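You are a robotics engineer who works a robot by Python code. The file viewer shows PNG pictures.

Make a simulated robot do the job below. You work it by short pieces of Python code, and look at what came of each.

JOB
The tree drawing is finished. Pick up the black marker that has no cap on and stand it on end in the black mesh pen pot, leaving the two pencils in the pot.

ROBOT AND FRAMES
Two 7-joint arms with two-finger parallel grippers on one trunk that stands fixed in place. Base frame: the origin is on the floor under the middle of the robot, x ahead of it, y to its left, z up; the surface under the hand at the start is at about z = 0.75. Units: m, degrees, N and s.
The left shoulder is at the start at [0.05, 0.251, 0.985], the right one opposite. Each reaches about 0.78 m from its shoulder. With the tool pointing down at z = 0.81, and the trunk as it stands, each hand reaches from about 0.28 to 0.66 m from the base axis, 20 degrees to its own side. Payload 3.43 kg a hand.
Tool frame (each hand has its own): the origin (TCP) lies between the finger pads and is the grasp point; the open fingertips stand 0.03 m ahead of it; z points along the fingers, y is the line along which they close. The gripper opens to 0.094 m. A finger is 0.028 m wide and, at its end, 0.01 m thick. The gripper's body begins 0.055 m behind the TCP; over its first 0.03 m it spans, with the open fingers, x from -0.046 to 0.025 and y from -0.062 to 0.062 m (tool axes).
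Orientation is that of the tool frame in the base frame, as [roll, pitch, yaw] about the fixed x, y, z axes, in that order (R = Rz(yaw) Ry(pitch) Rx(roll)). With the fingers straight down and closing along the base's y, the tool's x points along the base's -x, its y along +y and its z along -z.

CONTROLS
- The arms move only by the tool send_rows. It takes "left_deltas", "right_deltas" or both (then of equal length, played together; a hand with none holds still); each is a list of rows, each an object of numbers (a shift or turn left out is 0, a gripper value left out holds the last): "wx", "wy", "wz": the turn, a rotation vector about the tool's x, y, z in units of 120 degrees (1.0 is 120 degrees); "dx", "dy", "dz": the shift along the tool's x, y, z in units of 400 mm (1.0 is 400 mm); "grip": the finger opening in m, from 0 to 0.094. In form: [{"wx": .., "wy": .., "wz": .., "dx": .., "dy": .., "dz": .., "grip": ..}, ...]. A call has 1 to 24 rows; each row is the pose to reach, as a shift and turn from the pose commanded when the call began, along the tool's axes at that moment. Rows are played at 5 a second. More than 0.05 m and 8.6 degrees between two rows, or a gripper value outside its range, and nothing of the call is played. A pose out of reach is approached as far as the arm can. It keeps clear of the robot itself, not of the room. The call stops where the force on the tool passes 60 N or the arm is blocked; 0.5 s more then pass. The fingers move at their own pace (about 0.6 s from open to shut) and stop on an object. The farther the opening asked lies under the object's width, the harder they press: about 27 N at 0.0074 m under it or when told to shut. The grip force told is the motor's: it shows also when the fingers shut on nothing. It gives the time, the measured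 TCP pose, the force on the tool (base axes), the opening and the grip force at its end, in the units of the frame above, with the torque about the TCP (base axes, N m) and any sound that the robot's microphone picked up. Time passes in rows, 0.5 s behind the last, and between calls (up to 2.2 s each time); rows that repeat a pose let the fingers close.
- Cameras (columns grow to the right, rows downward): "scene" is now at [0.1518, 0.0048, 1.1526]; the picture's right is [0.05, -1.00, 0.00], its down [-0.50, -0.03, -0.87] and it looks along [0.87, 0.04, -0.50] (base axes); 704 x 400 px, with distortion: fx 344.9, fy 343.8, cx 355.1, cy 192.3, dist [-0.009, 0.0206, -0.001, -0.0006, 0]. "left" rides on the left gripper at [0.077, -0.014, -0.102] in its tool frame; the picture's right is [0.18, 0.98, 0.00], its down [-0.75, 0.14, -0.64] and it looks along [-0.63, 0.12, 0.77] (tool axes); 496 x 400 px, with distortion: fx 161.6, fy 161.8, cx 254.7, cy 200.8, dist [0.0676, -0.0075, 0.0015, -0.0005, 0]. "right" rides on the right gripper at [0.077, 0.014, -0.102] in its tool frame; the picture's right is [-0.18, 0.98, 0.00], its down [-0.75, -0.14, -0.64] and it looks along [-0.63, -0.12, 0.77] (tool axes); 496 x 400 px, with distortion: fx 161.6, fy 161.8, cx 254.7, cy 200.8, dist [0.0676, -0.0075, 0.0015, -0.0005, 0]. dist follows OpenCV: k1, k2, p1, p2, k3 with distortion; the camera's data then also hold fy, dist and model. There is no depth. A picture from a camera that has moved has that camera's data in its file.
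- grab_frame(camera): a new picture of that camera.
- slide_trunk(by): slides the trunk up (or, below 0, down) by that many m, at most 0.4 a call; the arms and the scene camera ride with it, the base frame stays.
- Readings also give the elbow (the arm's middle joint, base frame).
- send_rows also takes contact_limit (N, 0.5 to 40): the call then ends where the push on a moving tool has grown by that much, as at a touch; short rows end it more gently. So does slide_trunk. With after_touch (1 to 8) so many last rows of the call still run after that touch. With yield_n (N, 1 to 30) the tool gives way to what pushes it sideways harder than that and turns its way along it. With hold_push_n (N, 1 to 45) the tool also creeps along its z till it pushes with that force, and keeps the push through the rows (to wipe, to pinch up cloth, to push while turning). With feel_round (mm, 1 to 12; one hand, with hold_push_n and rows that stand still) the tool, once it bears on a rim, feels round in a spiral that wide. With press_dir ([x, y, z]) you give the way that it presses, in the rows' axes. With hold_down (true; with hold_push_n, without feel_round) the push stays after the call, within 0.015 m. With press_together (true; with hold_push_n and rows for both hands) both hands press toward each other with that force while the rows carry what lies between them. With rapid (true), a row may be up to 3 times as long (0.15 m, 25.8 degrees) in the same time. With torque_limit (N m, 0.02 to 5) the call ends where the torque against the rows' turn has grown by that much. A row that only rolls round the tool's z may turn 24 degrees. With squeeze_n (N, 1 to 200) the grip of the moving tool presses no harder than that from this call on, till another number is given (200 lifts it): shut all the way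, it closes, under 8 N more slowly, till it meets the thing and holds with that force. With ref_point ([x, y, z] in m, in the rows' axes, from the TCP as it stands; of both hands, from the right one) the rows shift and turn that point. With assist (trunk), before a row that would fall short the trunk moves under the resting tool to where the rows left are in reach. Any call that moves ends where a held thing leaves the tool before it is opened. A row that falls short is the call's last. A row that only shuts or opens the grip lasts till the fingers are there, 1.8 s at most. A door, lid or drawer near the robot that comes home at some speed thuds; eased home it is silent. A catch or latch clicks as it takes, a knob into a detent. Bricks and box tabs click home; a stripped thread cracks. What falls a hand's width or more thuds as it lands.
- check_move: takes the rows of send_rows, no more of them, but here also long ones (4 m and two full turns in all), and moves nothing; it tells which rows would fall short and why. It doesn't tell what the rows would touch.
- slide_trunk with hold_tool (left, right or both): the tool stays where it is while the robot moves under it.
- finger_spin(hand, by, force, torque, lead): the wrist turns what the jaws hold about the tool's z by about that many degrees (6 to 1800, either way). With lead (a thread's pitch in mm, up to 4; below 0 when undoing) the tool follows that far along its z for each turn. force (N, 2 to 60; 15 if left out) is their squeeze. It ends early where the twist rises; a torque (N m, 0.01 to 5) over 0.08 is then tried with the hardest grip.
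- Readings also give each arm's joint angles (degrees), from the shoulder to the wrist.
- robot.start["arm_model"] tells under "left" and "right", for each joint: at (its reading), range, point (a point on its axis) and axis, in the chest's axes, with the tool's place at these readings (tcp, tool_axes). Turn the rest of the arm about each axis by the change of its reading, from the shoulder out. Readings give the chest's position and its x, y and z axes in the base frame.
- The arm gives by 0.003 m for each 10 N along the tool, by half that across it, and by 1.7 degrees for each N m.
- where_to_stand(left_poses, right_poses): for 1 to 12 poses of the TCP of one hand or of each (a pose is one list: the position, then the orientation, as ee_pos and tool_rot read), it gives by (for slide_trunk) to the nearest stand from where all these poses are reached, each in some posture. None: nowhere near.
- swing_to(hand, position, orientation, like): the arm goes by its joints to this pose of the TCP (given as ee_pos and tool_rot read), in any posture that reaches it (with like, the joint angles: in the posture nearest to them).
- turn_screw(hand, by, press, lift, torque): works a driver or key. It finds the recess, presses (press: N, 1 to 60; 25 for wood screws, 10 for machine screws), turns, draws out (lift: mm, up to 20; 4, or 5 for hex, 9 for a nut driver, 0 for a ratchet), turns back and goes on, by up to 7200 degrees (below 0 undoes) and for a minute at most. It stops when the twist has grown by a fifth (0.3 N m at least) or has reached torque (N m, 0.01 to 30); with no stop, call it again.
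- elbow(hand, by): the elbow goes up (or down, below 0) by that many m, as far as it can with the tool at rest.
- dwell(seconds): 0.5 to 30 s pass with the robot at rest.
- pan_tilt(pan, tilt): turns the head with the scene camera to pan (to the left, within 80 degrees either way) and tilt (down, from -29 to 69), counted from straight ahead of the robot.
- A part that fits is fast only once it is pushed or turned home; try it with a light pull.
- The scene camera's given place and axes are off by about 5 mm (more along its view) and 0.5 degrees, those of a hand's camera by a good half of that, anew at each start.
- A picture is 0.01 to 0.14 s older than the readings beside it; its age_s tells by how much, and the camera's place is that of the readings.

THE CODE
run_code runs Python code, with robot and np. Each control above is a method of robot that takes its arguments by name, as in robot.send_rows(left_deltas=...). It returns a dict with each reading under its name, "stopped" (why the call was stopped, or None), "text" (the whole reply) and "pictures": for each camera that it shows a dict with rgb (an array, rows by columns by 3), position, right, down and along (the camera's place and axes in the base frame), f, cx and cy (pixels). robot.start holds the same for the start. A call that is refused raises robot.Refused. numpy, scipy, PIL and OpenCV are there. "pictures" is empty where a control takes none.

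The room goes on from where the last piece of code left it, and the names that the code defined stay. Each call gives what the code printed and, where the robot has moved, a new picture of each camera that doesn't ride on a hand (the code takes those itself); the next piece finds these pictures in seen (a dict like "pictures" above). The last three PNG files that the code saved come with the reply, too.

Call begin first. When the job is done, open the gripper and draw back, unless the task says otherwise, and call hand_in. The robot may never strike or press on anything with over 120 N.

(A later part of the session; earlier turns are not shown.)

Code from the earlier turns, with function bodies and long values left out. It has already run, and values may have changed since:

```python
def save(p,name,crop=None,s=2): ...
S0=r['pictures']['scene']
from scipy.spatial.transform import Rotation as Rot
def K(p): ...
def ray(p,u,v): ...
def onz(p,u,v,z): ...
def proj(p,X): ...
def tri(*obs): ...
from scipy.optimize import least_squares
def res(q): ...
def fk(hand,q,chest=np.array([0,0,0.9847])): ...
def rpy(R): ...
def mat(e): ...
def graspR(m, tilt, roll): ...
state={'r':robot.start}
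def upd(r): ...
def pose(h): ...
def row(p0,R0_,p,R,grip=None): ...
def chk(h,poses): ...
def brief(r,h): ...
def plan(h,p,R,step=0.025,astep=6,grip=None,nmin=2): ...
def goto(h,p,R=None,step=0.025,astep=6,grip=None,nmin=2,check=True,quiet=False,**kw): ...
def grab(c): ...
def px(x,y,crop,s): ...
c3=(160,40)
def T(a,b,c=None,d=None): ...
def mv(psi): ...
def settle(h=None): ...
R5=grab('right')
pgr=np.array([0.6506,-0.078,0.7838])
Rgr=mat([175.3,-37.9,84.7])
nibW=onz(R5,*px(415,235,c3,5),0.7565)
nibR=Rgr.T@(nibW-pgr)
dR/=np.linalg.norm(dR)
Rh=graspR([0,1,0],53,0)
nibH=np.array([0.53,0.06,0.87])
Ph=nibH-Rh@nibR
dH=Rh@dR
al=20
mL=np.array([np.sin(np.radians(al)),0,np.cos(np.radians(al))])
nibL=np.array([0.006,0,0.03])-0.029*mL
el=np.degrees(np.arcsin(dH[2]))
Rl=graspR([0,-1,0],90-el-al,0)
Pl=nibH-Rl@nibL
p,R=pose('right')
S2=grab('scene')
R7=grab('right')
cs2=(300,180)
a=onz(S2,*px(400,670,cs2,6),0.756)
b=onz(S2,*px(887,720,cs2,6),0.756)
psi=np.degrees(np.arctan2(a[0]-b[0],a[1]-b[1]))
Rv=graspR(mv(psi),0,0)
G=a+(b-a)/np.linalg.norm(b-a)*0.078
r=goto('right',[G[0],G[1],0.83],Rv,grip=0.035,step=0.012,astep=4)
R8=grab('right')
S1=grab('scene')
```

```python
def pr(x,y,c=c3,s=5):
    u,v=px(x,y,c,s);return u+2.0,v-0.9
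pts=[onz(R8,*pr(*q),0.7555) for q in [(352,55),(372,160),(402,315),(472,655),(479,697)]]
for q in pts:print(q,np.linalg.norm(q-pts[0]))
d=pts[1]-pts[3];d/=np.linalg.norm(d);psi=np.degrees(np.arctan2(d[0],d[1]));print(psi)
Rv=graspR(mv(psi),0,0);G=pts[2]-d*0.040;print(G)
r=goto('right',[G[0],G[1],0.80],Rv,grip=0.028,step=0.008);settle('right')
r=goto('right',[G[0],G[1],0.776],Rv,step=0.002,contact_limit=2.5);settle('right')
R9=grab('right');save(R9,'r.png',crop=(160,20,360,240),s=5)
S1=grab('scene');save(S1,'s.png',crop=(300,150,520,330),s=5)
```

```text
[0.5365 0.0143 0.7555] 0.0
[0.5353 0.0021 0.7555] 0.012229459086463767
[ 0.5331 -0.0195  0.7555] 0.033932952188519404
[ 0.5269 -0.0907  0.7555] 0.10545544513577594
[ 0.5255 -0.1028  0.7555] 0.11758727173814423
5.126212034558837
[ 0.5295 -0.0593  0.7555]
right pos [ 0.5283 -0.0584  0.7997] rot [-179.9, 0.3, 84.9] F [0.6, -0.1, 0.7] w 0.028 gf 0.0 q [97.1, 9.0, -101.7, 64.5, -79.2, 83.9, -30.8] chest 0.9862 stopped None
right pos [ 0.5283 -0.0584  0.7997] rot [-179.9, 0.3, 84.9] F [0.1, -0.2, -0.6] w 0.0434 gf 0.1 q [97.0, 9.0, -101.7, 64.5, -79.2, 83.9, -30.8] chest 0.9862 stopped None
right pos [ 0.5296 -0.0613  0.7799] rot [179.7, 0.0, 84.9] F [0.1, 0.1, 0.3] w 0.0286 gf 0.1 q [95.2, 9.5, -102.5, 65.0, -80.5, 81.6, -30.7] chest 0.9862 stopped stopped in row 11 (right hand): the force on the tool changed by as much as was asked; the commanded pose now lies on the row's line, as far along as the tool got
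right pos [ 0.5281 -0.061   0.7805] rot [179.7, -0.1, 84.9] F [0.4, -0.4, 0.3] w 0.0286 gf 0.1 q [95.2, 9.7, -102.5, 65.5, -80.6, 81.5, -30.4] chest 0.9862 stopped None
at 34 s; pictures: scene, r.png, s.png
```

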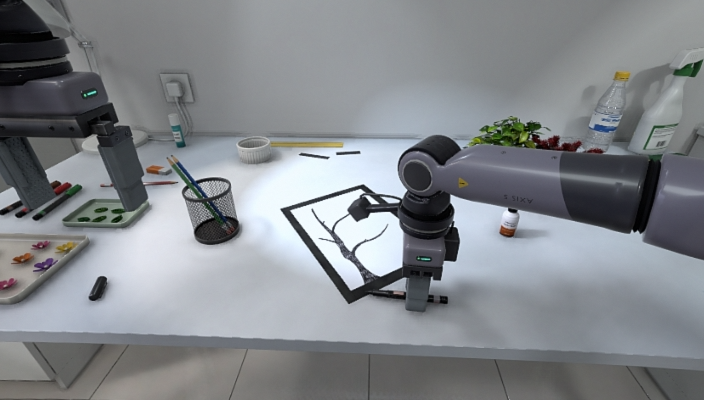

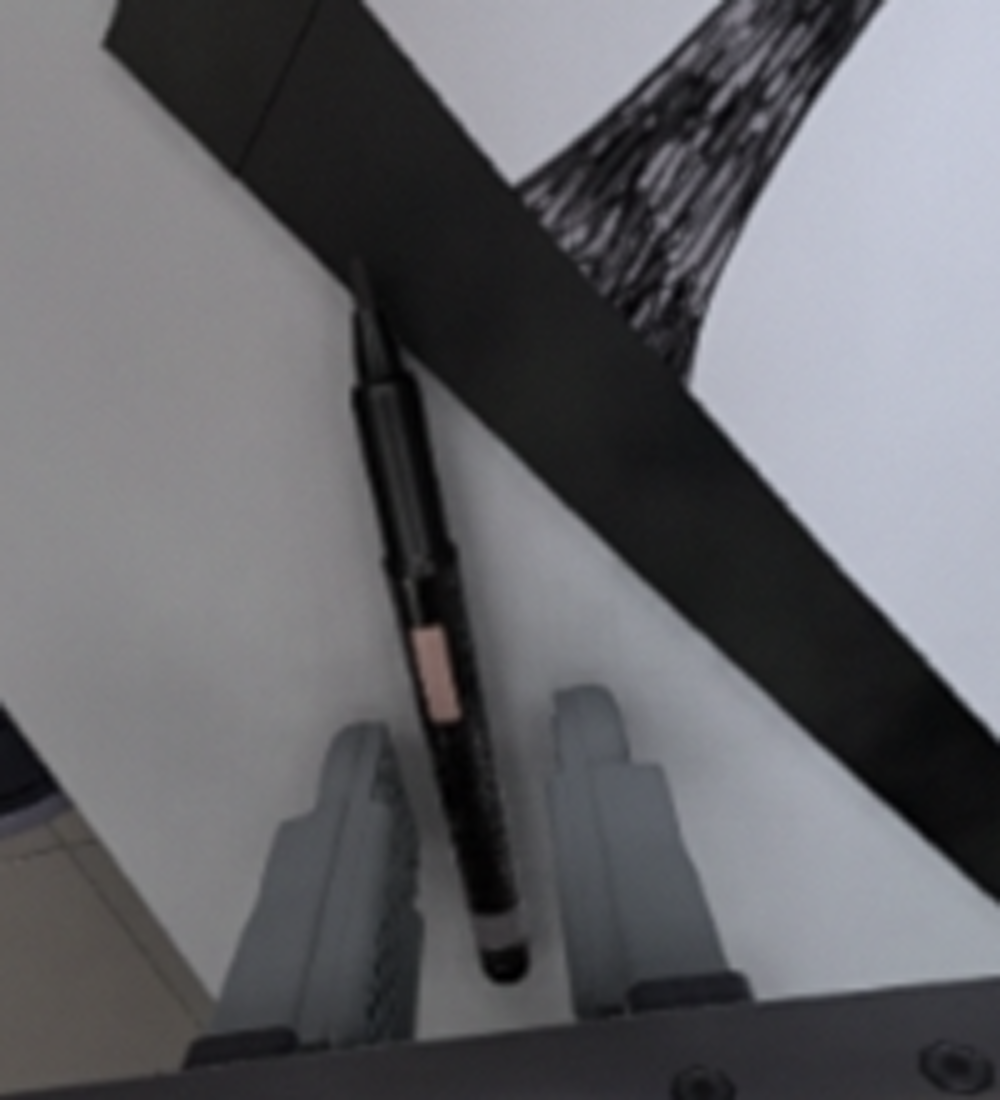

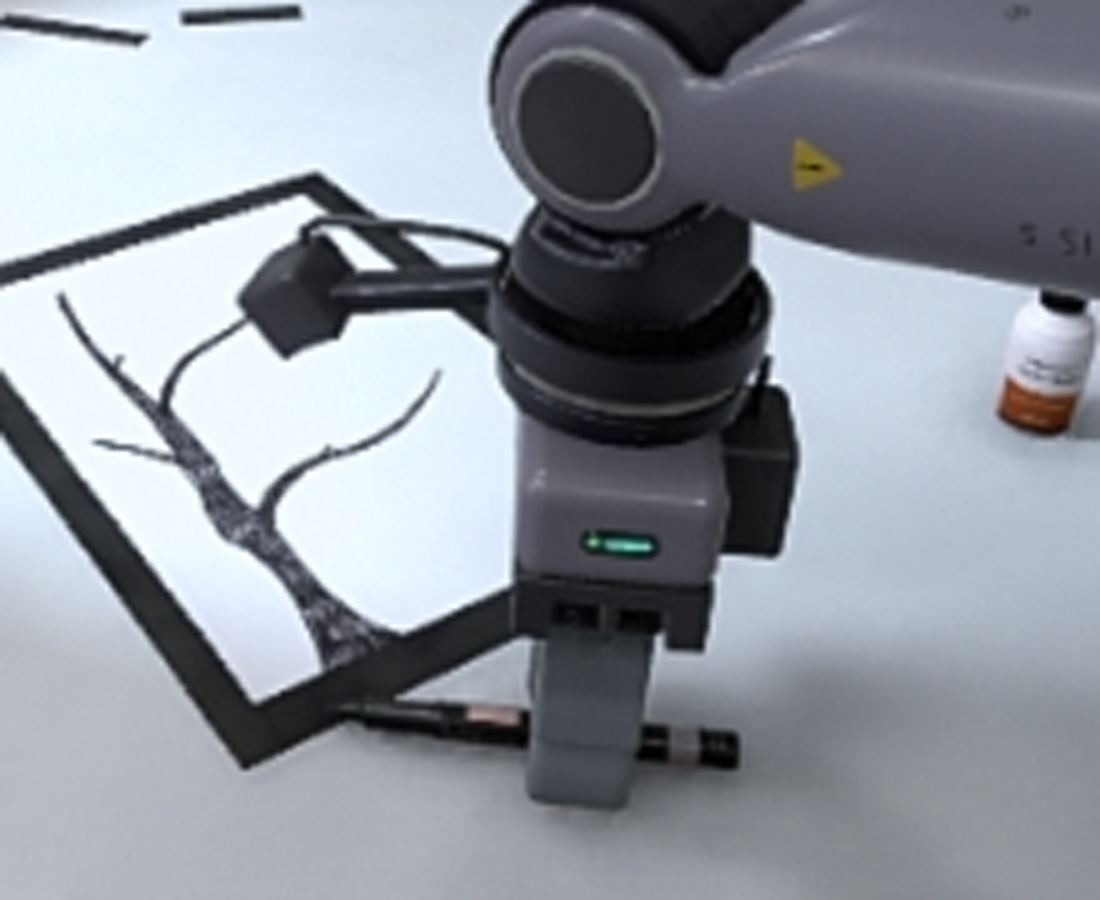

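```python
log=[]
for i in range(40):
    r=upd(robot.dwell(seconds=0.5));log.append((r['clock'],r['right_gripper_width']))
print(log)
print(r['text'])
```

```text
[(34.5, 0.0286), (35.0, 0.0286), (35.5, 0.0286), (36.0, 0.0286), (36.5, 0.0286), (37.1, 0.0286), (37.6, 0.0286), (38.1, 0.0286), (38.6, 0.0286), (39.1, 0.0286), (39.6, 0.0286), (40.1, 0.0286), (40.6, 0.0286), (41.1, 0.0286), (41.6, 0.0286), (42.2, 0.0286), (42.7, 0.0286), (43.2, 0.0286), (43.7, 0.0286), (44.2, 0.0286), (44.7, 0.0286), (45.2, 0.0286), (45.7, 0.0286), (46.2, 0.0286), (46.8, 0.0286), (47.3, 0.0286), (47.8, 0.0286), (48.3, 0.0286), (48.8, 0.0286), (49.3, 0.0286), (49.8, 0.0286), (50.3, 0.0286), (50.8, 0.0286), (51.3, 0.0286), (51.9, 0.0286), (52.4, 0.0286), (52.9, 0.0286), (53.4, 0.0286), (53.9, 0.0286), (54.4, 0.0286)]
clock: 54.4
left_ee_pos: [0.4624, 0.3136, 0.9782]
left_tool_rot: [179.9, 0.1, -180.0]
left_wrist_force: [-0.6, -0.5, -0.2]
left_mean force: [0.14, -0.23, 0.45]
left_moment: [-0.02, -0.03, 0.0]
left_gripper_width: 0.0943
left_grip_force: 0.1
left_joint angles: [104.6, 49.4, -76.4, 86.2, -81.4, 115.0, -140.1]
left_elbow: [0.249, 0.4618, 1.0466]
right_ee_pos: [0.5283, -0.0612, 0.7805]
right_tool_rot: [179.7, -0.1, 84.9]
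right_wrist_force: [-0.4, 0.4, 0.4]
right_mean force: [0.26, 0.21, 0.21]
right_moment: [0.0, 0.02, 0.0]
right_gripper_width: 0.0286
right_grip_force: 0.1
right_joint angles: [95.2, 9.7, -102.5, 65.5, -80.6, 81.5, -30.4]
right_elbow: [0.3475, -0.282, 1.0094]
trunk travel left (down, up): [-0.201, 0.23]
chest position: [0.0003, 0.0002, 0.9862]
chest axes: [[1.0, 0.0, 0.0], [0.0, 1.0, 0.0], [0.0, 0.0, 1.0]]
head pan, tilt: [2.9, 29.9]
at 54 s; pictures: scene
```

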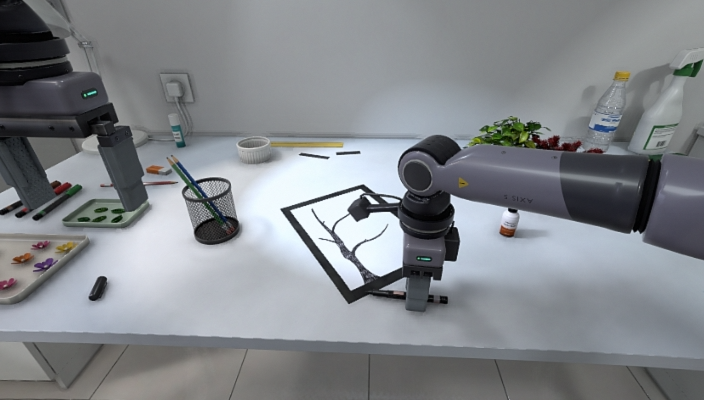

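```python
def W(r,h):return (r['clock'],r[h+'_gripper_width'])
for h in('left','right'):
  for g in (0.035,0.028,0.035,0.028,0.022,0.034,0.028):
    out=[]
    r=upd(robot.send_rows(**{h+'_deltas':[dict(grip=g,dx=0.0)]*5}));out.append(W(r,h))
    for i in range(3):
        r=upd(robot.dwell(seconds=0.5));out.append(W(r,h))
    for i in range(2):
        r=upd(robot.send_rows(**{h+'_deltas':[dict(dx=0.0)]}));out.append(W(r,h))
    print(h,g,out)
```

```text
left 0.035 [(56.1, 0.0347), (56.7, 0.0347), (57.2, 0.0347), (57.7, 0.0347), (57.9, 0.0347), (58.2, 0.0347)]
left 0.028 [(59.6, 0.0275), (60.1, 0.0275), (60.6, 0.0275), (61.1, 0.0275), (61.4, 0.0275), (61.7, 0.0275)]
left 0.035 [(63.3, 0.0348), (63.8, 0.0348), (64.3, 0.0348), (64.8, 0.0348), (65.1, 0.0348), (65.4, 0.0348)]
left 0.028 [(67.0, 0.0275), (67.5, 0.0275), (68.0, 0.0275), (68.5, 0.0275), (68.8, 0.0275), (69.1, 0.0275)]
left 0.022 [(70.7, 0.0216), (71.2, 0.0216), (71.7, 0.0216), (72.2, 0.0216), (72.5, 0.0216), (72.8, 0.0216)]
left 0.034 [(74.4, 0.0335), (74.9, 0.0335), (75.4, 0.0335), (75.9, 0.0335), (76.2, 0.0335), (76.5, 0.0335)]
left 0.028 [(78.1, 0.0276), (78.6, 0.0276), (79.1, 0.0276), (79.6, 0.0276), (79.9, 0.0276), (80.2, 0.0276)]
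right 0.035 [(81.8, 0.0356), (82.3, 0.0356), (82.8, 0.0356), (83.3, 0.0356), (83.6, 0.0356), (83.9, 0.0356)]
right 0.028 [(85.5, 0.0278), (86.0, 0.0278), (86.5, 0.0278), (87.0, 0.0278), (87.3, 0.0278), (87.6, 0.0278)]
right 0.035 [(89.2, 0.0352), (89.7, 0.0352), (90.2, 0.0352), (90.7, 0.0352), (91.0, 0.0352), (91.3, 0.0352)]
right 0.028 [(92.9, 0.0287), (93.4, 0.0287), (93.9, 0.0287), (94.4, 0.0287), (94.7, 0.0287), (95.0, 0.0287)]
right 0.022 [(97.0, 0.0223), (97.5, 0.0223), (98.0, 0.0223), (98.5, 0.0223), (98.8, 0.0223), (99.1, 0.0223)]
right 0.034 [(100.7, 0.0342), (101.2, 0.0342), (101.7, 0.0342), (102.2, 0.0342), (102.5, 0.0342), (102.8, 0.0342)]
right 0.028 [(104.6, 0.0283), (105.1, 0.0283), (105.6, 0.0283), (106.1, 0.0283), (106.4, 0.0283), (106.7, 0.0283)]
at 107 s; pictures: scene
```

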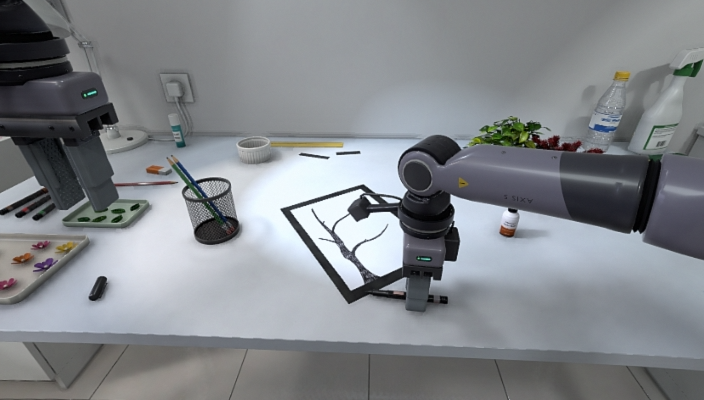

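```python
p,R=pose('right');r=goto('right',p+[0,0,0.03],Rv,step=0.008,quiet=True)
base=p+[0,0,0.03];log=[]
def rec(r,tag):log.append((tag,r['clock'],r['right_gripper_width'],r['left_gripper_width']))
for k in range(8):
    r=goto('right',base+[0,0,0.03],Rv,grip=0.035,step=0.008,quiet=True);rec(r,'up');rec(settle(),'d');rec(settle(),'d')
    r=goto('right',base,Rv,grip=0.028,step=0.008,quiet=True);rec(r,'dn');rec(settle(),'d');rec(settle(),'d')
for i in range(0,len(log),6):print(log[i:i+6])
```

```text
[('up', 109.1, 0.0355, 0.0276), ('d', 109.6, 0.0355, 0.0276), ('d', 110.1, 0.0355, 0.0276), ('dn', 111.6, 0.0333, 0.0276), ('d', 112.1, 0.0276, 0.0276), ('d', 112.6, 0.0283, 0.0276)]
[('up', 113.8, 0.0354, 0.0276), ('d', 114.3, 0.0354, 0.0276), ('d', 114.8, 0.0354, 0.0276), ('dn', 116.5, 0.0332, 0.0276), ('d', 117.0, 0.0285, 0.0276), ('d', 117.5, 0.0285, 0.0276)]
[('up', 118.6, 0.0352, 0.0276), ('d', 119.1, 0.0352, 0.0276), ('d', 119.6, 0.0352, 0.0276), ('dn', 121.2, 0.0334, 0.0276), ('d', 121.7, 0.0283, 0.0276), ('d', 122.2, 0.0283, 0.0276)]
[('up', 123.5, 0.0357, 0.0276), ('d', 124.0, 0.0357, 0.0276), ('d', 124.5, 0.0357, 0.0276), ('dn', 126.0, 0.0338, 0.0276), ('d', 126.5, 0.0285, 0.0276), ('d', 127.0, 0.0285, 0.0276)]
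[('up', 128.3, 0.0351, 0.0276), ('d', 128.8, 0.0351, 0.0276), ('d', 129.3, 0.0351, 0.0276), ('dn', 130.6, 0.0333, 0.0276), ('d', 131.1, 0.0283, 0.0276), ('d', 131.6, 0.0283, 0.0276)]
[('up', 132.9, 0.0353, 0.0276), ('d', 133.4, 0.0353, 0.0276), ('d', 133.9, 0.0353, 0.0276), ('dn', 135.3, 0.0333, 0.0276), ('d', 135.8, 0.0284, 0.0276), ('d', 136.3, 0.0284, 0.0276)]
[('up', 137.6, 0.0355, 0.0276), ('d', 138.1, 0.0355, 0.0276), ('d', 138.6, 0.0355, 0.0276), ('dn', 140.4, 0.0281, 0.0276), ('d', 140.9, 0.0281, 0.0276), ('d', 141.4, 0.0281, 0.0276)]
[('up', 142.5, 0.0355, 0.0276), ('d', 143.0, 0.0355, 0.0276), ('d', 143.5, 0.0355, 0.0276), ('dn', 145.1, 0.0331, 0.0276), ('d', 145.6, 0.0282, 0.0276), ('d', 146.1, 0.0282, 0.0276)]
at 146 s; pictures: scene
```

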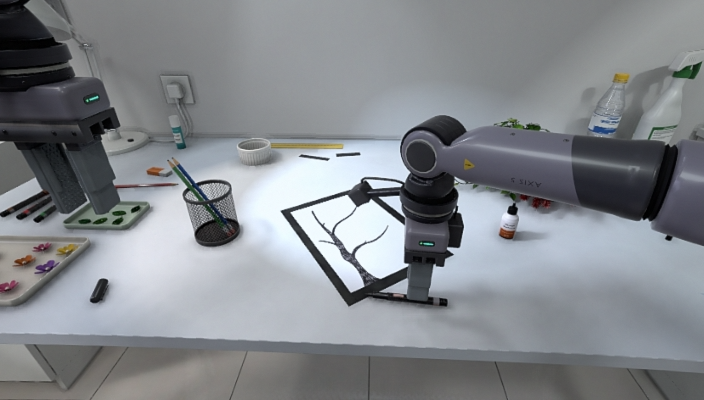

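```python
r=upd(robot.send_rows(right_deltas=[dict(grip=0.04,dx=0.0)]*3,squeeze_n=200));log=[]
for k in range(4):
    r=goto('right',base+[0,0,0.03],Rv,grip=0.035,step=0.008,quiet=True);rec(r,'up');rec(settle(),'d');rec(settle(),'d')
    r=goto('right',base,Rv,grip=0.028,step=0.008,quiet=True);rec(r,'dn');rec(settle(),'d');rec(settle(),'d')
for i in range(0,len(log),6):print(log[i:i+6])
brief(state['r'],'right');brief(state['r'],'left')
```

```text
[('up', 148.5, 0.0354, 0.0276), ('d', 149.0, 0.0354, 0.0276), ('d', 149.5, 0.0354, 0.0276), ('dn', 150.9, 0.0283, 0.0276), ('d', 151.4, 0.0283, 0.0276), ('d', 151.9, 0.0283, 0.0276)]
[('up', 153.1, 0.0356, 0.0276), ('d', 153.6, 0.0356, 0.0276), ('d', 154.1, 0.0356, 0.0276), ('dn', 155.2, 0.0284, 0.0276), ('d', 155.7, 0.0284, 0.0276), ('d', 156.2, 0.0284, 0.0276)]
[('up', 157.5, 0.0355, 0.0276), ('d', 158.0, 0.0355, 0.0276), ('d', 158.5, 0.0355, 0.0276), ('dn', 159.6, 0.0285, 0.0276), ('d', 160.1, 0.0285, 0.0276), ('d', 160.6, 0.0285, 0.0276)]
[('up', 161.8, 0.0355, 0.0276), ('d', 162.3, 0.0355, 0.0276), ('d', 162.8, 0.0355, 0.0276), ('dn', 164.1, 0.0284, 0.0276), ('d', 164.6, 0.0284, 0.0276), ('d', 165.1, 0.0284, 0.0276)]
right pos [ 0.5276 -0.0628  0.8119] rot [180.0, -0.2, 84.7] F [0.0, 0.3, 0.1] w 0.0284 gf 0.1 q [96.8, 10.4, -99.8, 66.0, -80.3, 84.8, -30.1] chest 0.9915 stopped None
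left pos [0.4623 0.3137 0.9782] rot [179.9, 0.1, -180.0] F [0.1, 0.6, 1.4] w 0.0276 gf 0.0 q [103.9, 49.8, -76.6, 86.9, -81.6, 114.3, -140.0] chest 0.9915 stopped None
at 165 s; pictures: scene
```

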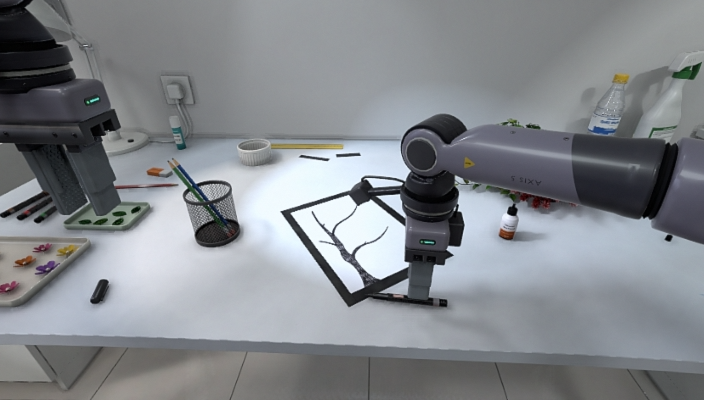

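```python
def insR(tilt,head=0):
    t=np.radians(tilt);z=np.array([np.sin(t),0,-np.cos(t)]);x=np.array([-np.cos(t),0,-np.sin(t)])
    return Rot.from_euler('z',head,degrees=True).as_matrix()@np.stack([x,np.cross(z,x),z],1)
r=goto('left',[0.57,0.29,0.95],insR(20),grip=0.094,step=0.02);settle('left')
LA=grab('left');save(LA,'a.png',crop=(150,40,350,240),s=5)
r=goto('left',[0.645,0.28,0.965],insR(20),step=0.015);settle('left')
LB=grab('left');save(LB,'b.png',crop=(150,20,350,220),s=5)
r=goto('left',[0.62,0.21,0.95],insR(15,25),step=0.015);settle('left')
LC=grab('left');save(LC,'c.png',crop=(180,20,380,220),s=5)
```

```text
left pos [0.5714 0.2891 0.9529] rot [-180.0, 19.8, -179.9] F [-0.6, -0.2, 0.7] w 0.0939 gf 0.1 q [103.9, 43.1, -85.4, 78.5, -94.4, 89.6, -144.7] chest 0.9914 stopped None
left pos [0.5713 0.2894 0.9528] rot [-180.0, 20.0, -180.0] F [0.1, 0.1, -0.7] w 0.0939 gf 0.1 q [103.9, 43.1, -85.4, 78.7, -94.4, 89.6, -144.6] chest 0.9914 stopped None
left pos [0.6445 0.2782 0.9618] rot [-180.0, 19.9, 179.9] F [0.6, -1.2, -0.4] w 0.0939 gf 0.1 q [103.9, 26.4, -85.5, 48.0, -95.1, 87.7, -158.6] chest 0.9914 stopped None
left pos [0.6444 0.2785 0.9619] rot [180.0, 20.0, 180.0] F [-0.5, -0.4, -0.8] w 0.0939 gf 0.1 q [103.9, 26.6, -85.6, 48.3, -95.2, 87.7, -158.4] chest 0.9914 stopped None
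left pos [0.6211 0.2106 0.9486] rot [180.0, 14.9, -154.8] F [1.0, -0.6, -0.1] w 0.0939 gf 0.0 q [104.2, 18.0, -88.1, 49.8, -96.4, 95.3, -124.1] chest 0.9914 stopped None
left pos [0.6211 0.2106 0.9487] rot [180.0, 14.8, -154.9] F [-0.3, -0.6, -0.6] w 0.0939 gf 0.0 q [104.2, 18.0, -88.1, 49.7, -96.4, 95.4, -124.3] chest 0.9914 stopped None
at 171 s; pictures: scene, a.png, b.png, c.png
```

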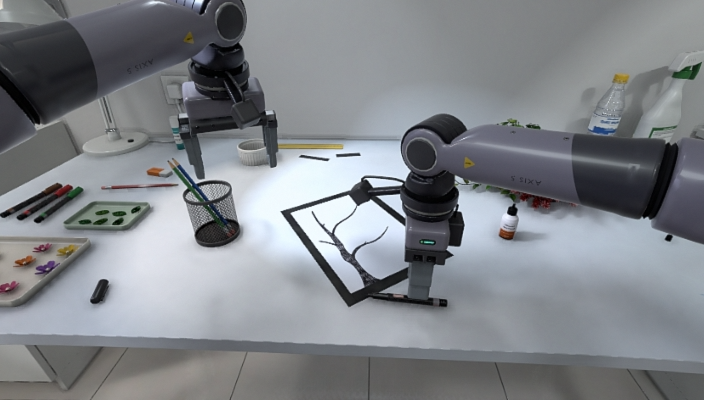

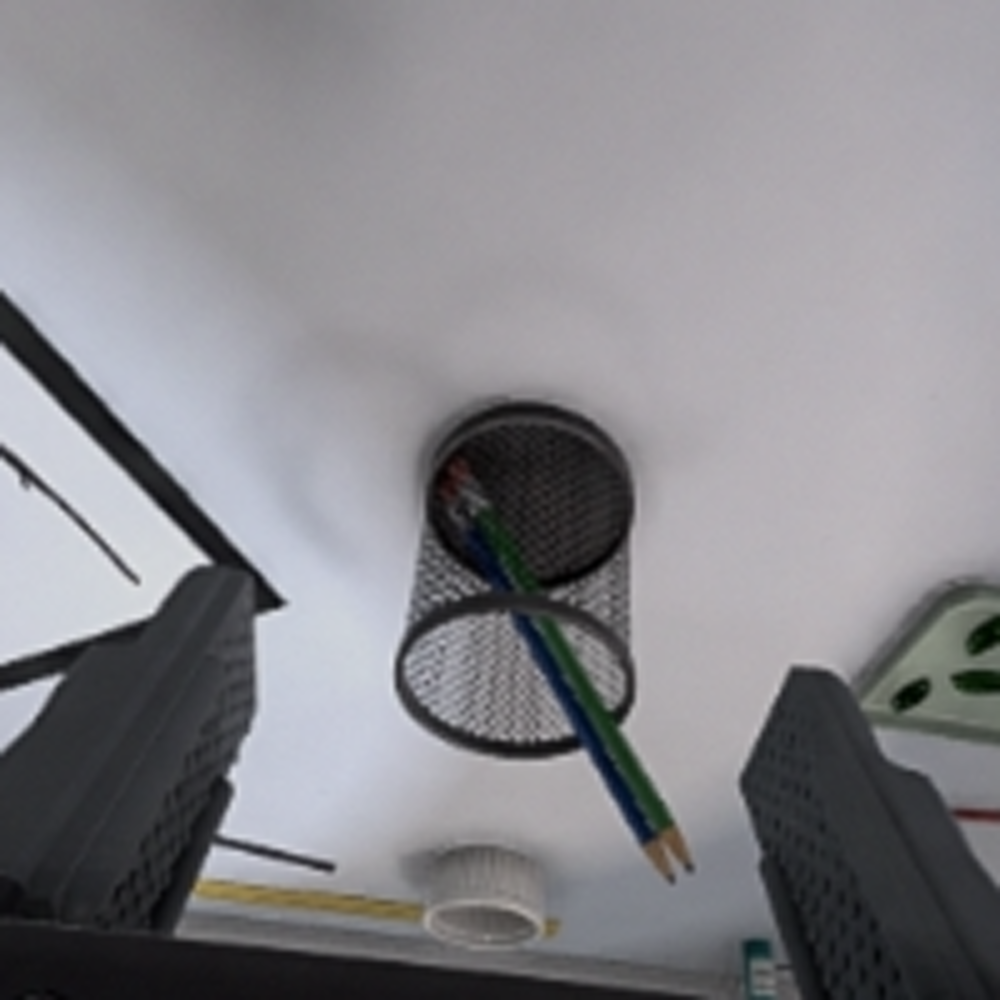

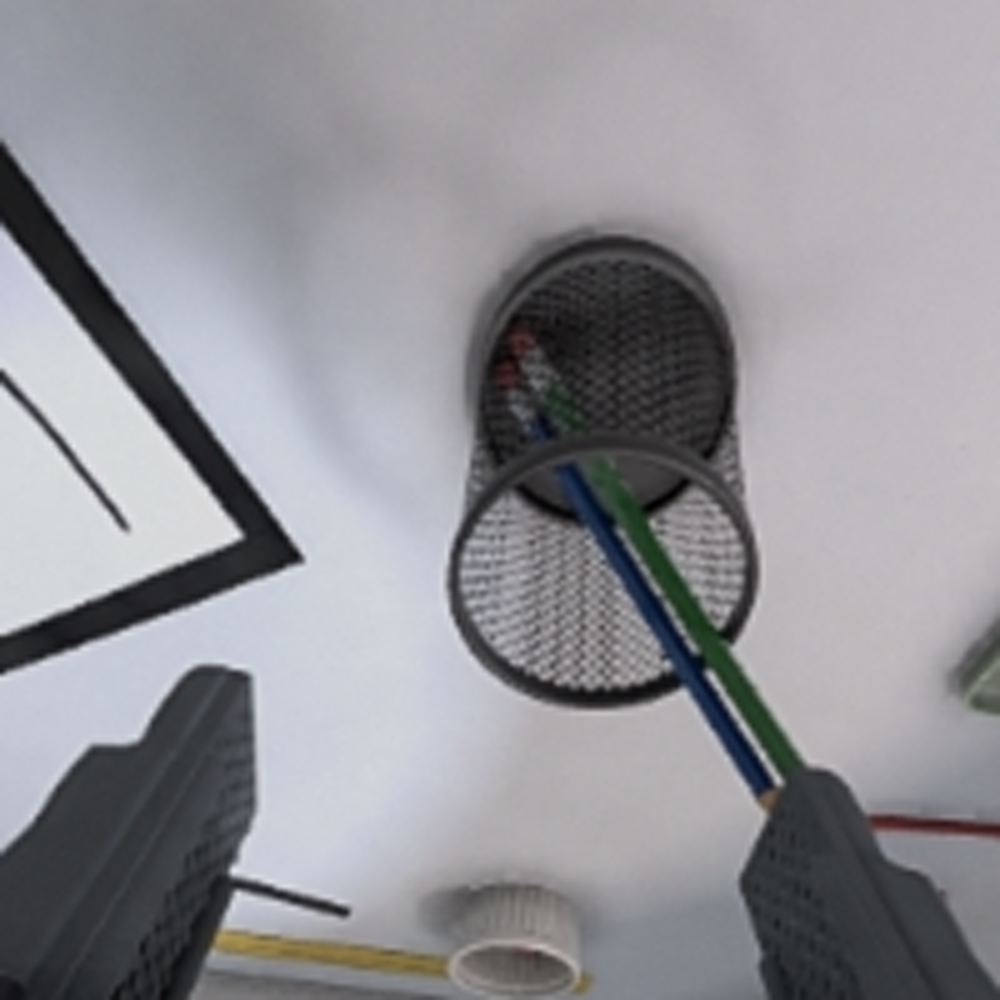

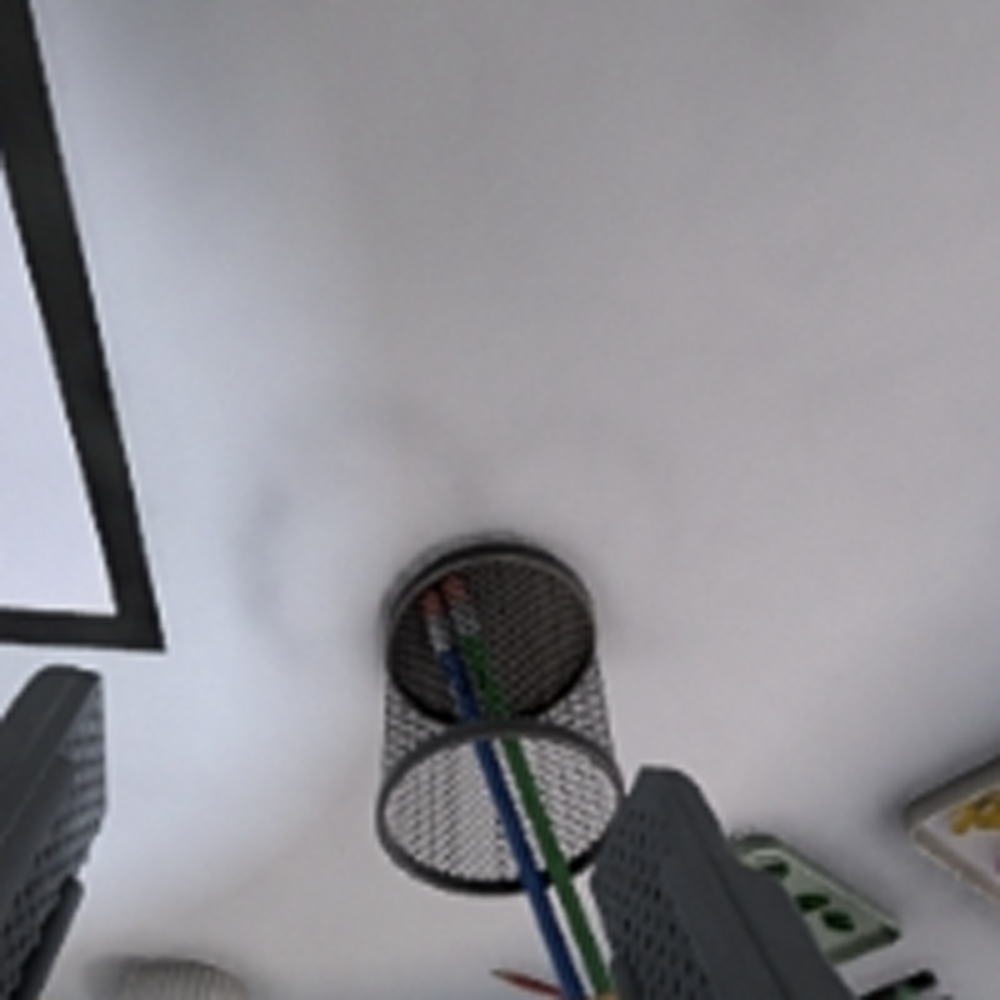

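```python
cA=(150,40);cB=(150,20);cC=(180,20)
p,R=pose('left')
obsF={(0.014,-1):(100,678),(-0.014,-1):(104,815),(0.014,1):(642,769),(-0.014,1):(590,880)}
dl=[]
for (x,sg),o in obsF.items():
    uv=proj(LC,p+R@np.array([x,sg*.047,.03]))[0];dl.append(uv-np.array(px(*o,cC,5)));print(x,sg,dl[-1])
dL=np.mean(dl,0);print(dL)
def pl(x,y,c,s=5):return tuple(np.array(px(x,y,c,s))+dL)
rims=[(LA,cA,[(401,668),(430,622),(500,600),(580,614),(628,675),(620,715),(530,749),(450,731),(412,700)]),
      (LB,cB,[(455,580),(478,505),(540,455),(620,443),(700,470),(750,560),(740,620),(610,698),(530,682),(475,635)]),
      (LC,cC,[(383,815),(410,762),(480,731),(560,737),(610,780),(490,887),(420,868)])]
def res(q):
    return [np.hypot(*(onz(p,*pl(*a,c),q[2])[:2]-q[:2]))-q[3] for p,c,pts in rims for a in pts]
s=least_squares(res,[0.67,0.29,0.85,0.04]);print(s.x,np.abs(s.fun).max());pot=s.x
bases=[(LA,cA,[(432,490),(460,438),(530,415),(600,440),(628,505),(600,565),(560,584)]),
       (LB,cB,[(484,385),(520,300),(610,252),(700,290),(730,380),(690,485),(560,515)])]
def res(q):
    return [np.hypot(*(onz(p,*pl(*a,c),q[2])[:2]-q[:2]))-q[3] for p,c,pts in bases for a in pts]
s=least_squares(res,[0.67,0.29,0.76,0.04]);print(s.x,np.abs(s.fun).max())
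gf,e=tri((LA,*pl(460,468,cA)),(LB,*pl(521,340,cB)),(LC,*pl(454,588,cC)));print('green foot',gf,e)
bf,e=tri((LA,*pl(449,488,cA)),(LB,*pl(508,373,cB)),(LC,*pl(431,603,cC)));print('blue foot',bf,e)
gt,e=tri((LA,*pl(690,870,cA)),(S0,*px(118,120,(150,140),7)));print('green tip',gt,e)
bt,e=tri((LA,*pl(673,882,cA)),(S0,*px(150,103,(150,140),7)));print('blue tip',bt,e)
```

```text
0.014 -1 [ 1.1006 -3.3567]
-0.014 -1 [ 1.2665 -2.7966]
0.014 1 [-1.4775 -3.1749]
-0.014 1 [-1.8526 -1.4345]
[-0.2407 -2.6907]
[0.6799 0.2979 0.841  0.0388] 0.0013283103074801586
[0.6809 0.2976 0.7517 0.0394] 0.0011530581602537116
green foot [0.666  0.2681 0.7558] [0.0005, 0.0003, 0.0004]
blue foot [0.6756 0.2652 0.7558] [0.0007, 0.0002, 0.0005]
green tip [0.6741 0.3542 0.9094] [0.0026, 0.0026]
blue tip [0.6869 0.3533 0.9079] [0.0029, 0.0029]
at 171 s; pictures: none, as the robot has not moved
```

```python
al=15;mL=np.array([np.sin(np.radians(al)),0,np.cos(np.radians(al))]);nibL=np.array([0.005,0,0.03])-0.033*mL
el=15
Rl=graspR([0,-1,0],90-el-al,0)
nibH=np.array([0.54,0.015,0.815]);dH=np.array([0,np.cos(np.radians(el)),np.sin(np.radians(el))]);Pl=nibH-Rl@nibL;print(Pl)
r=goto('left',[0.55,0.17,0.94],graspR([0,-1,0],20,0),step=0.02,grip=0.035);settle()
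r=goto('left',Pl+dH*0.10+[0,0,0.02],Rl,step=0.02);settle('left')
r=goto('right',[G[0],G[1],0.792],Rv,step=0.006);settle()
r=goto('right',[G[0],G[1],0.777],Rv,step=0.002,contact_limit=2.0);settle('right')
Ra=grab('right');save(Ra,'a.png',crop=(160,20,360,240),s=5)
```

```text
[0.54   0.0116 0.8171]
left pos [0.5475 0.1703 0.9416] rot [-179.7, -20.0, -90.3] F [-0.5, 0.3, -0.7] w 0.0347 gf 0.0 q [96.8, 29.6, -75.6, 65.6, -76.0, 96.1, -50.2] chest 0.9914 stopped None
left pos [0.5414 0.1069 0.8638] rot [179.7, -60.1, -89.7] F [-0.9, 0.1, -0.3] w 0.0347 gf 0.0 q [71.4, 35.8, -63.7, 73.8, -57.2, 67.7, -63.2] chest 0.9876 stopped None
left pos [0.5415 0.1071 0.8638] rot [179.8, -60.0, -89.6] F [0.3, 0.1, -0.4] w 0.0347 gf 0.0 q [71.4, 35.8, -63.7, 73.8, -57.2, 67.7, -63.1] chest 0.9876 stopped None
right pos [ 0.5296 -0.056   0.7916] rot [-180.0, 0.3, 84.8] F [-0.1, -0.2, -0.5] w 0.0284 gf 0.0 q [95.2, 8.9, -100.6, 64.2, -81.3, 83.7, -30.4] chest 0.9876 stopped None
right pos [ 0.5303 -0.0609  0.7808] rot [-180.0, -0.2, 85.1] F [0.2, -0.3, 0.7] w 0.0284 gf 0.0 q [94.0, 9.4, -100.9, 64.3, -81.8, 82.5, -31.3] chest 0.9875 stopped stopped in row 8 (right hand): the force on the tool changed by as much as was asked; the commanded pose now lies on the row's line, as far along as the tool got
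right pos [ 0.5303 -0.0608  0.7808] rot [-180.0, -0.2, 85.1] F [0.1, -0.1, 0.1] w 0.0284 gf 0.1 q [94.0, 9.4, -100.8, 64.3, -81.8, 82.4, -31.3] chest 0.9876 stopped None
at 182 s; pictures: scene, a.png
```

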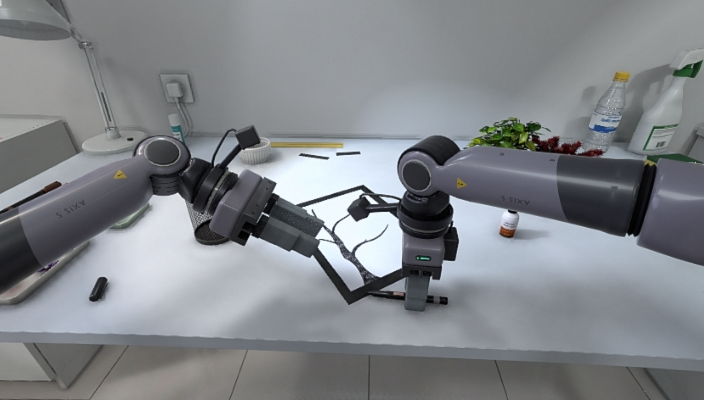

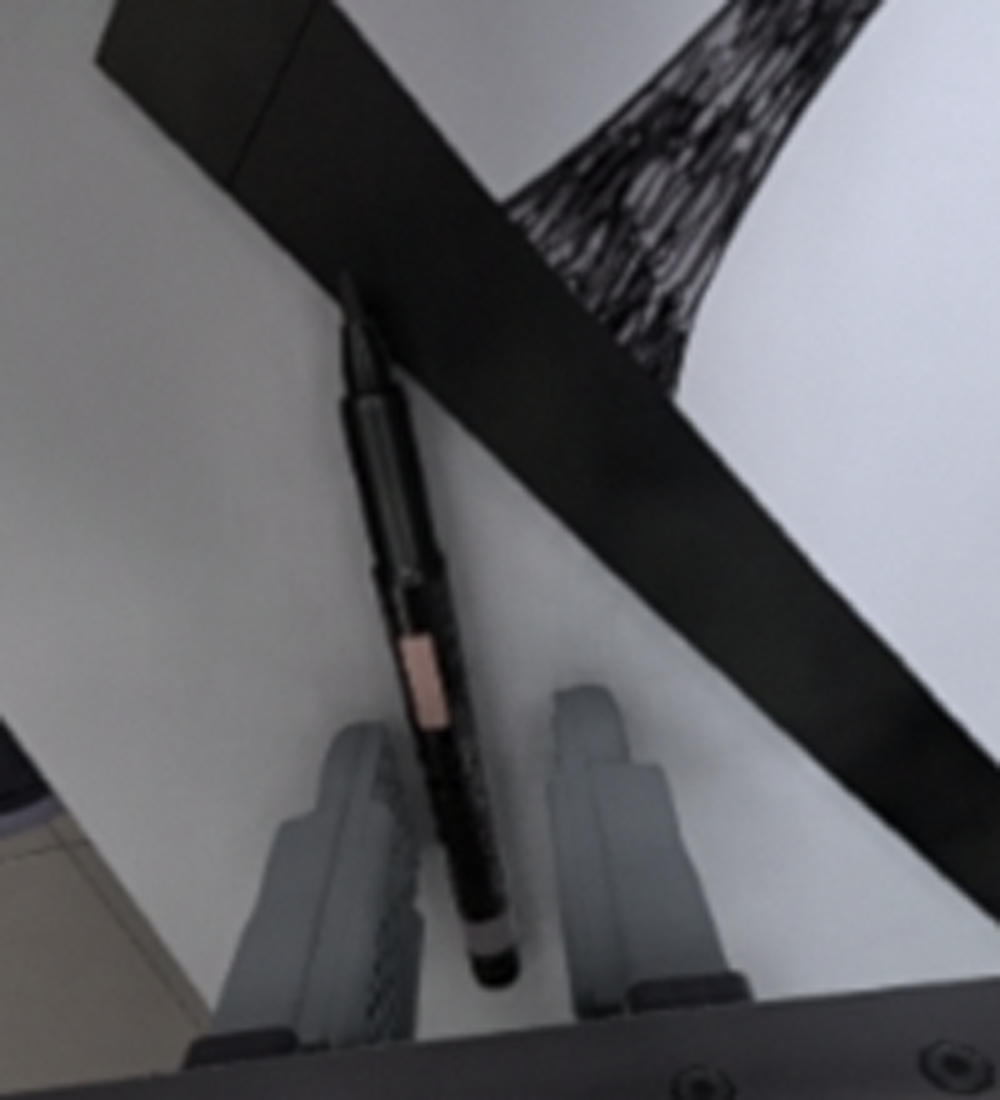

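```python
r=upd(robot.send_rows(right_deltas=[dict(grip=0.016)]*3));brief(r,'right')
r=upd(robot.send_rows(right_deltas=[dict(grip=0.0)]*5));brief(r,'right')
pg2,Rg2=pose('right');Rb=grab('right')
if 0.005<r['right_gripper_width']<0.014:
    r=goto('right',pg2+[0,0,0.015],Rg2,step=0.004);settle()
    Rc=grab('right')
    for dx in (0.02,0.0,0.02,0.008):
        r=goto('right',pg2+[dx,0,0.015],Rg2,step=0.008,quiet=True);settle()
        print(r['right_gripper_width'],r['right_grip_force'],r['stopped'])
        if r['stopped']:break
    Rd=grab('right')
    save(np.hstack([q['rgb'][50:240,200:300] for q in (Rb,Rc,Rd)]),'a.png',s=5)
S1=grab('scene');save(S1,'s.png',crop=(280,150,500,330),s=5)
```

```text
right pos [ 0.5303 -0.0608  0.7808] rot [-180.0, -0.2, 85.1] F [-0.2, -0.3, 1.0] w 0.0166 gf 0.1 q [94.0, 9.4, -100.8, 64.3, -81.8, 82.4, -31.3] chest 0.9876 stopped None
right pos [ 0.5303 -0.0608  0.7808] rot [-180.0, -0.2, 85.1] F [-0.6, -0.6, -0.9] w 0.0108 gf 27.3 q [94.0, 9.4, -100.8, 64.3, -81.8, 82.4, -31.3] chest 0.9876 stopped None
right pos [ 0.5297 -0.0626  0.7938] rot [-180.0, -0.2, 85.1] F [-0.1, -0.9, -0.3] w 0.0108 gf 27.0 q [95.4, 10.0, -100.2, 65.1, -81.2, 83.7, -31.1] chest 0.9876 stopped None
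0.0108 27.3 None
0.0108 27.7 None
0.0108 26.2 None
0.0108 26.9 None
at 192 s; pictures: scene, a.png, s.png
```

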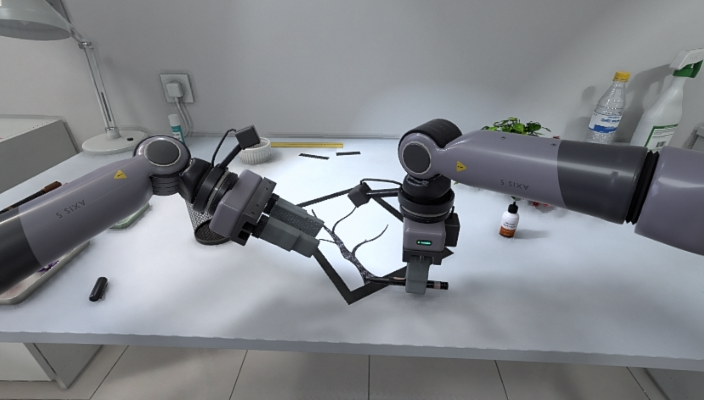

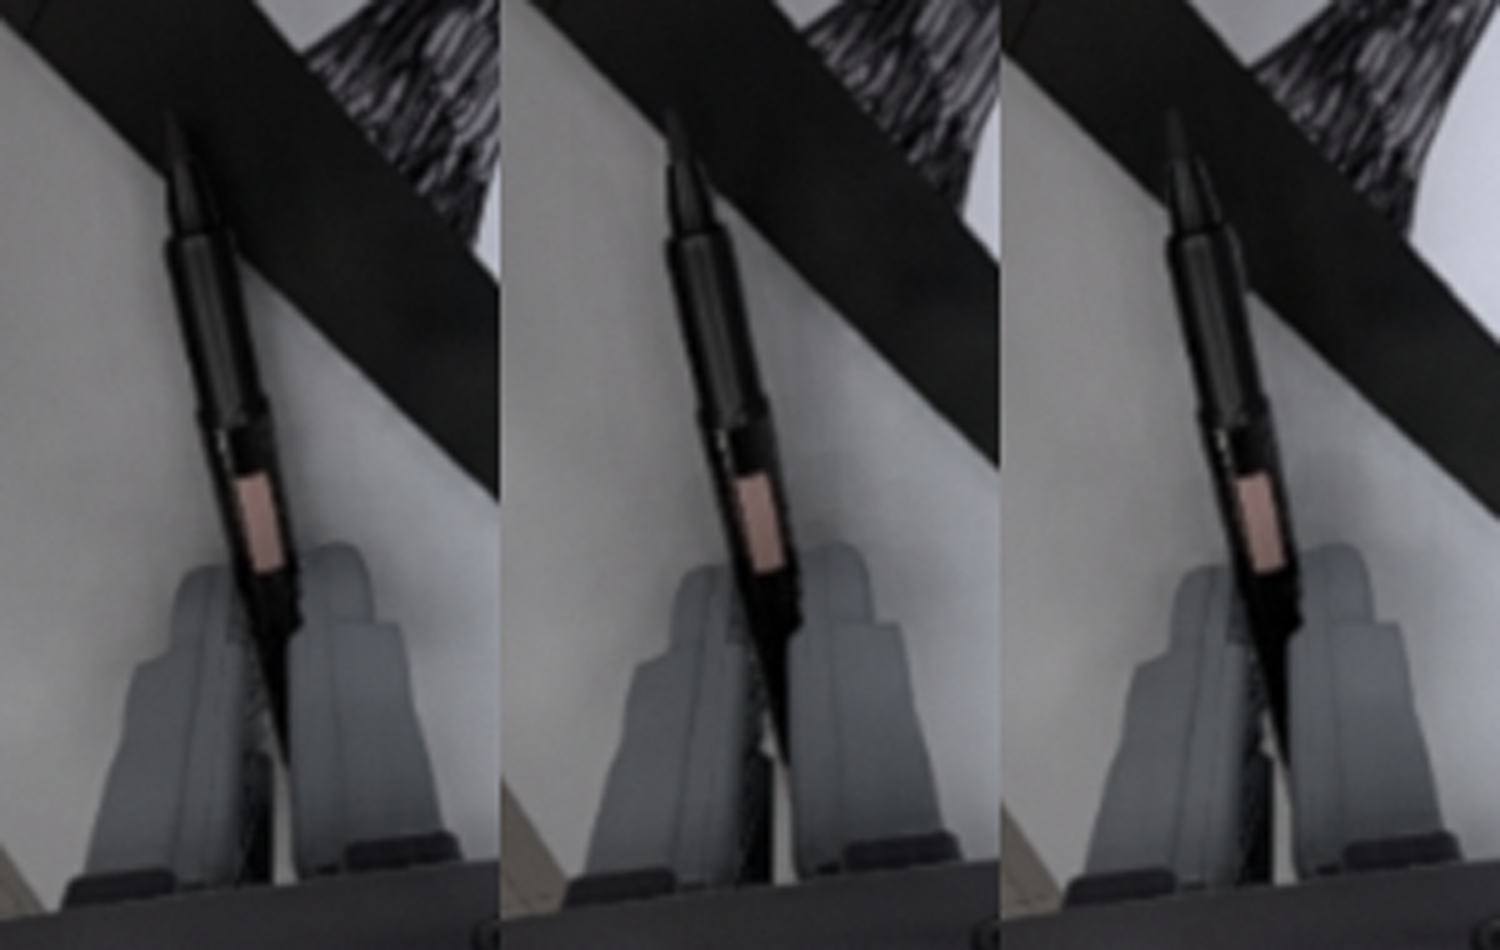

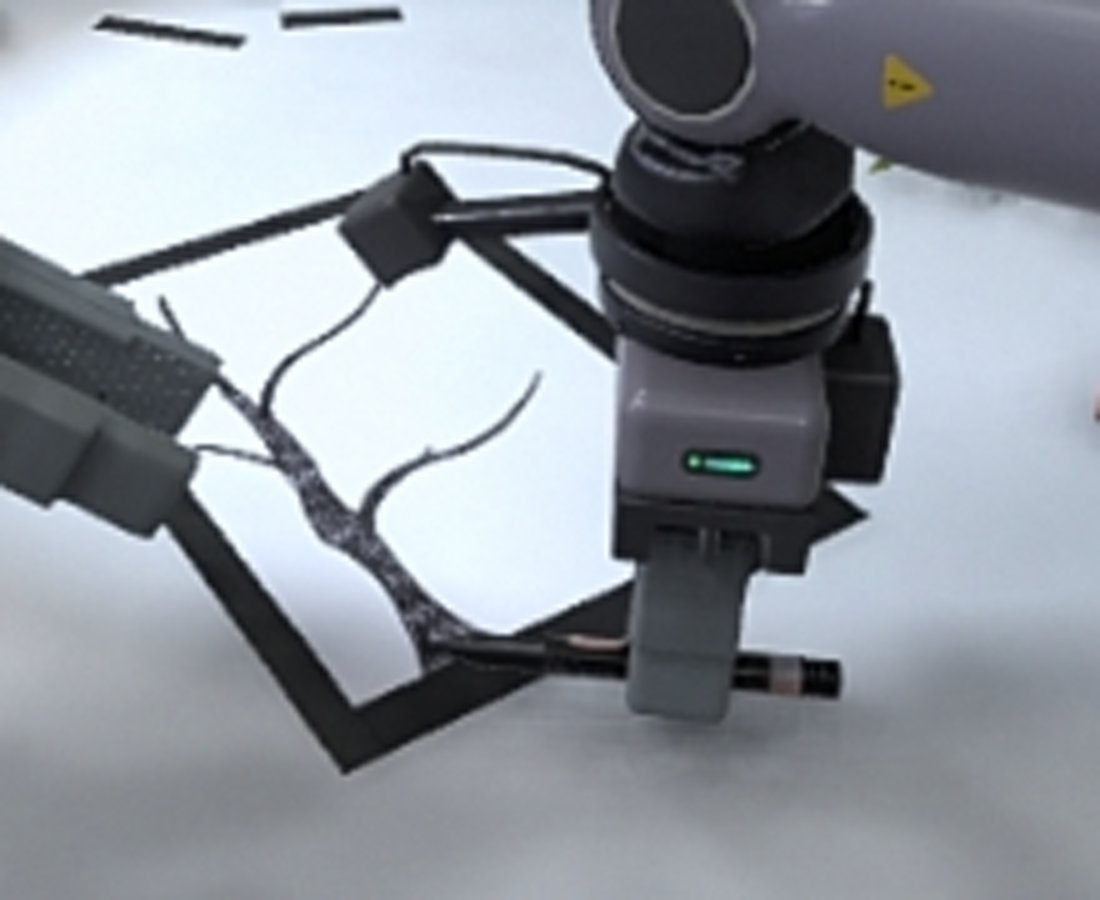

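```python
cc=(200,50)
for q in [(171,108),(201,240),(233,418)]:
    X=onz(Rb,*pr(*q,cc),0.7563);print(Rg2.T@(X-pg2))
nibR=Rg2.T@(onz(Rb,*pr(171,108,cc),0.7563)-pg2);nibR[1]=0
Rh=graspR([0,1,0],15,0);Ph=nibH-Rh@nibR;print(Ph)
r=goto('right',Ph,Rh,step=0.006,astep=3);settle()
r=goto('right',Ph,Rh,quiet=True);settle('right')
p,R=pose('right');nibW=p+R@nibR;dW=R[:,0];print(nibW,dW)
if state['r']['right_gripper_width']>0.008:
    Pl=nibW-Rl@nibL
    r=goto('left',Pl+dH*0.04,Rl,step=0.012);settle('left')
La=grab('left');save(La,'a.png',crop=(160,60,360,240),s=5)
Ra=grab('right');save(Ra,'b.png',crop=(140,0,340,200),s=5)
S1=grab('scene');save(S1,'s.png',crop=(250,150,470,330),s=5)
```

```text
[0.0756 0.0026 0.0248]
[0.0625 0.0031 0.0247]
[0.0406 0.0027 0.0246]
[ 0.54   -0.0644  0.8194]
right pos [ 0.5409 -0.0658  0.8194] rot [179.7, -15.0, 90.1] F [-0.4, 0.7, -0.1] w 0.0108 gf 26.7 q [93.3, 17.5, -92.7, 67.4, -76.8, 78.2, -41.3] chest 0.9876 stopped None
right pos [ 0.5396 -0.0648  0.8183] rot [-179.7, -15.3, 89.9] F [0.5, 0.9, 0.0] w 0.0108 gf 26.8 q [93.1, 17.3, -92.5, 67.0, -76.4, 78.4, -41.5] chest 0.9876 stopped None
[0.5396 0.0146 0.8144] [0.0017 0.9646 0.2639]
left pos [0.5395 0.0499 0.8263] rot [179.9, -60.0, -89.7] F [-0.2, 0.4, -0.3] w 0.0347 gf 0.0 q [68.9, 29.3, -66.4, 73.1, -61.2, 61.0, -61.9] chest 0.9876 stopped None
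left pos [0.5394 0.0501 0.8263] rot [179.8, -60.0, -89.7] F [-0.5, -0.2, 0.3] w 0.0347 gf 0.0 q [68.9, 29.3, -66.4, 73.1, -61.1, 61.0, -61.9] chest 0.9876 stopped None
at 197 s; pictures: scene, a.png, b.png, s.png
```

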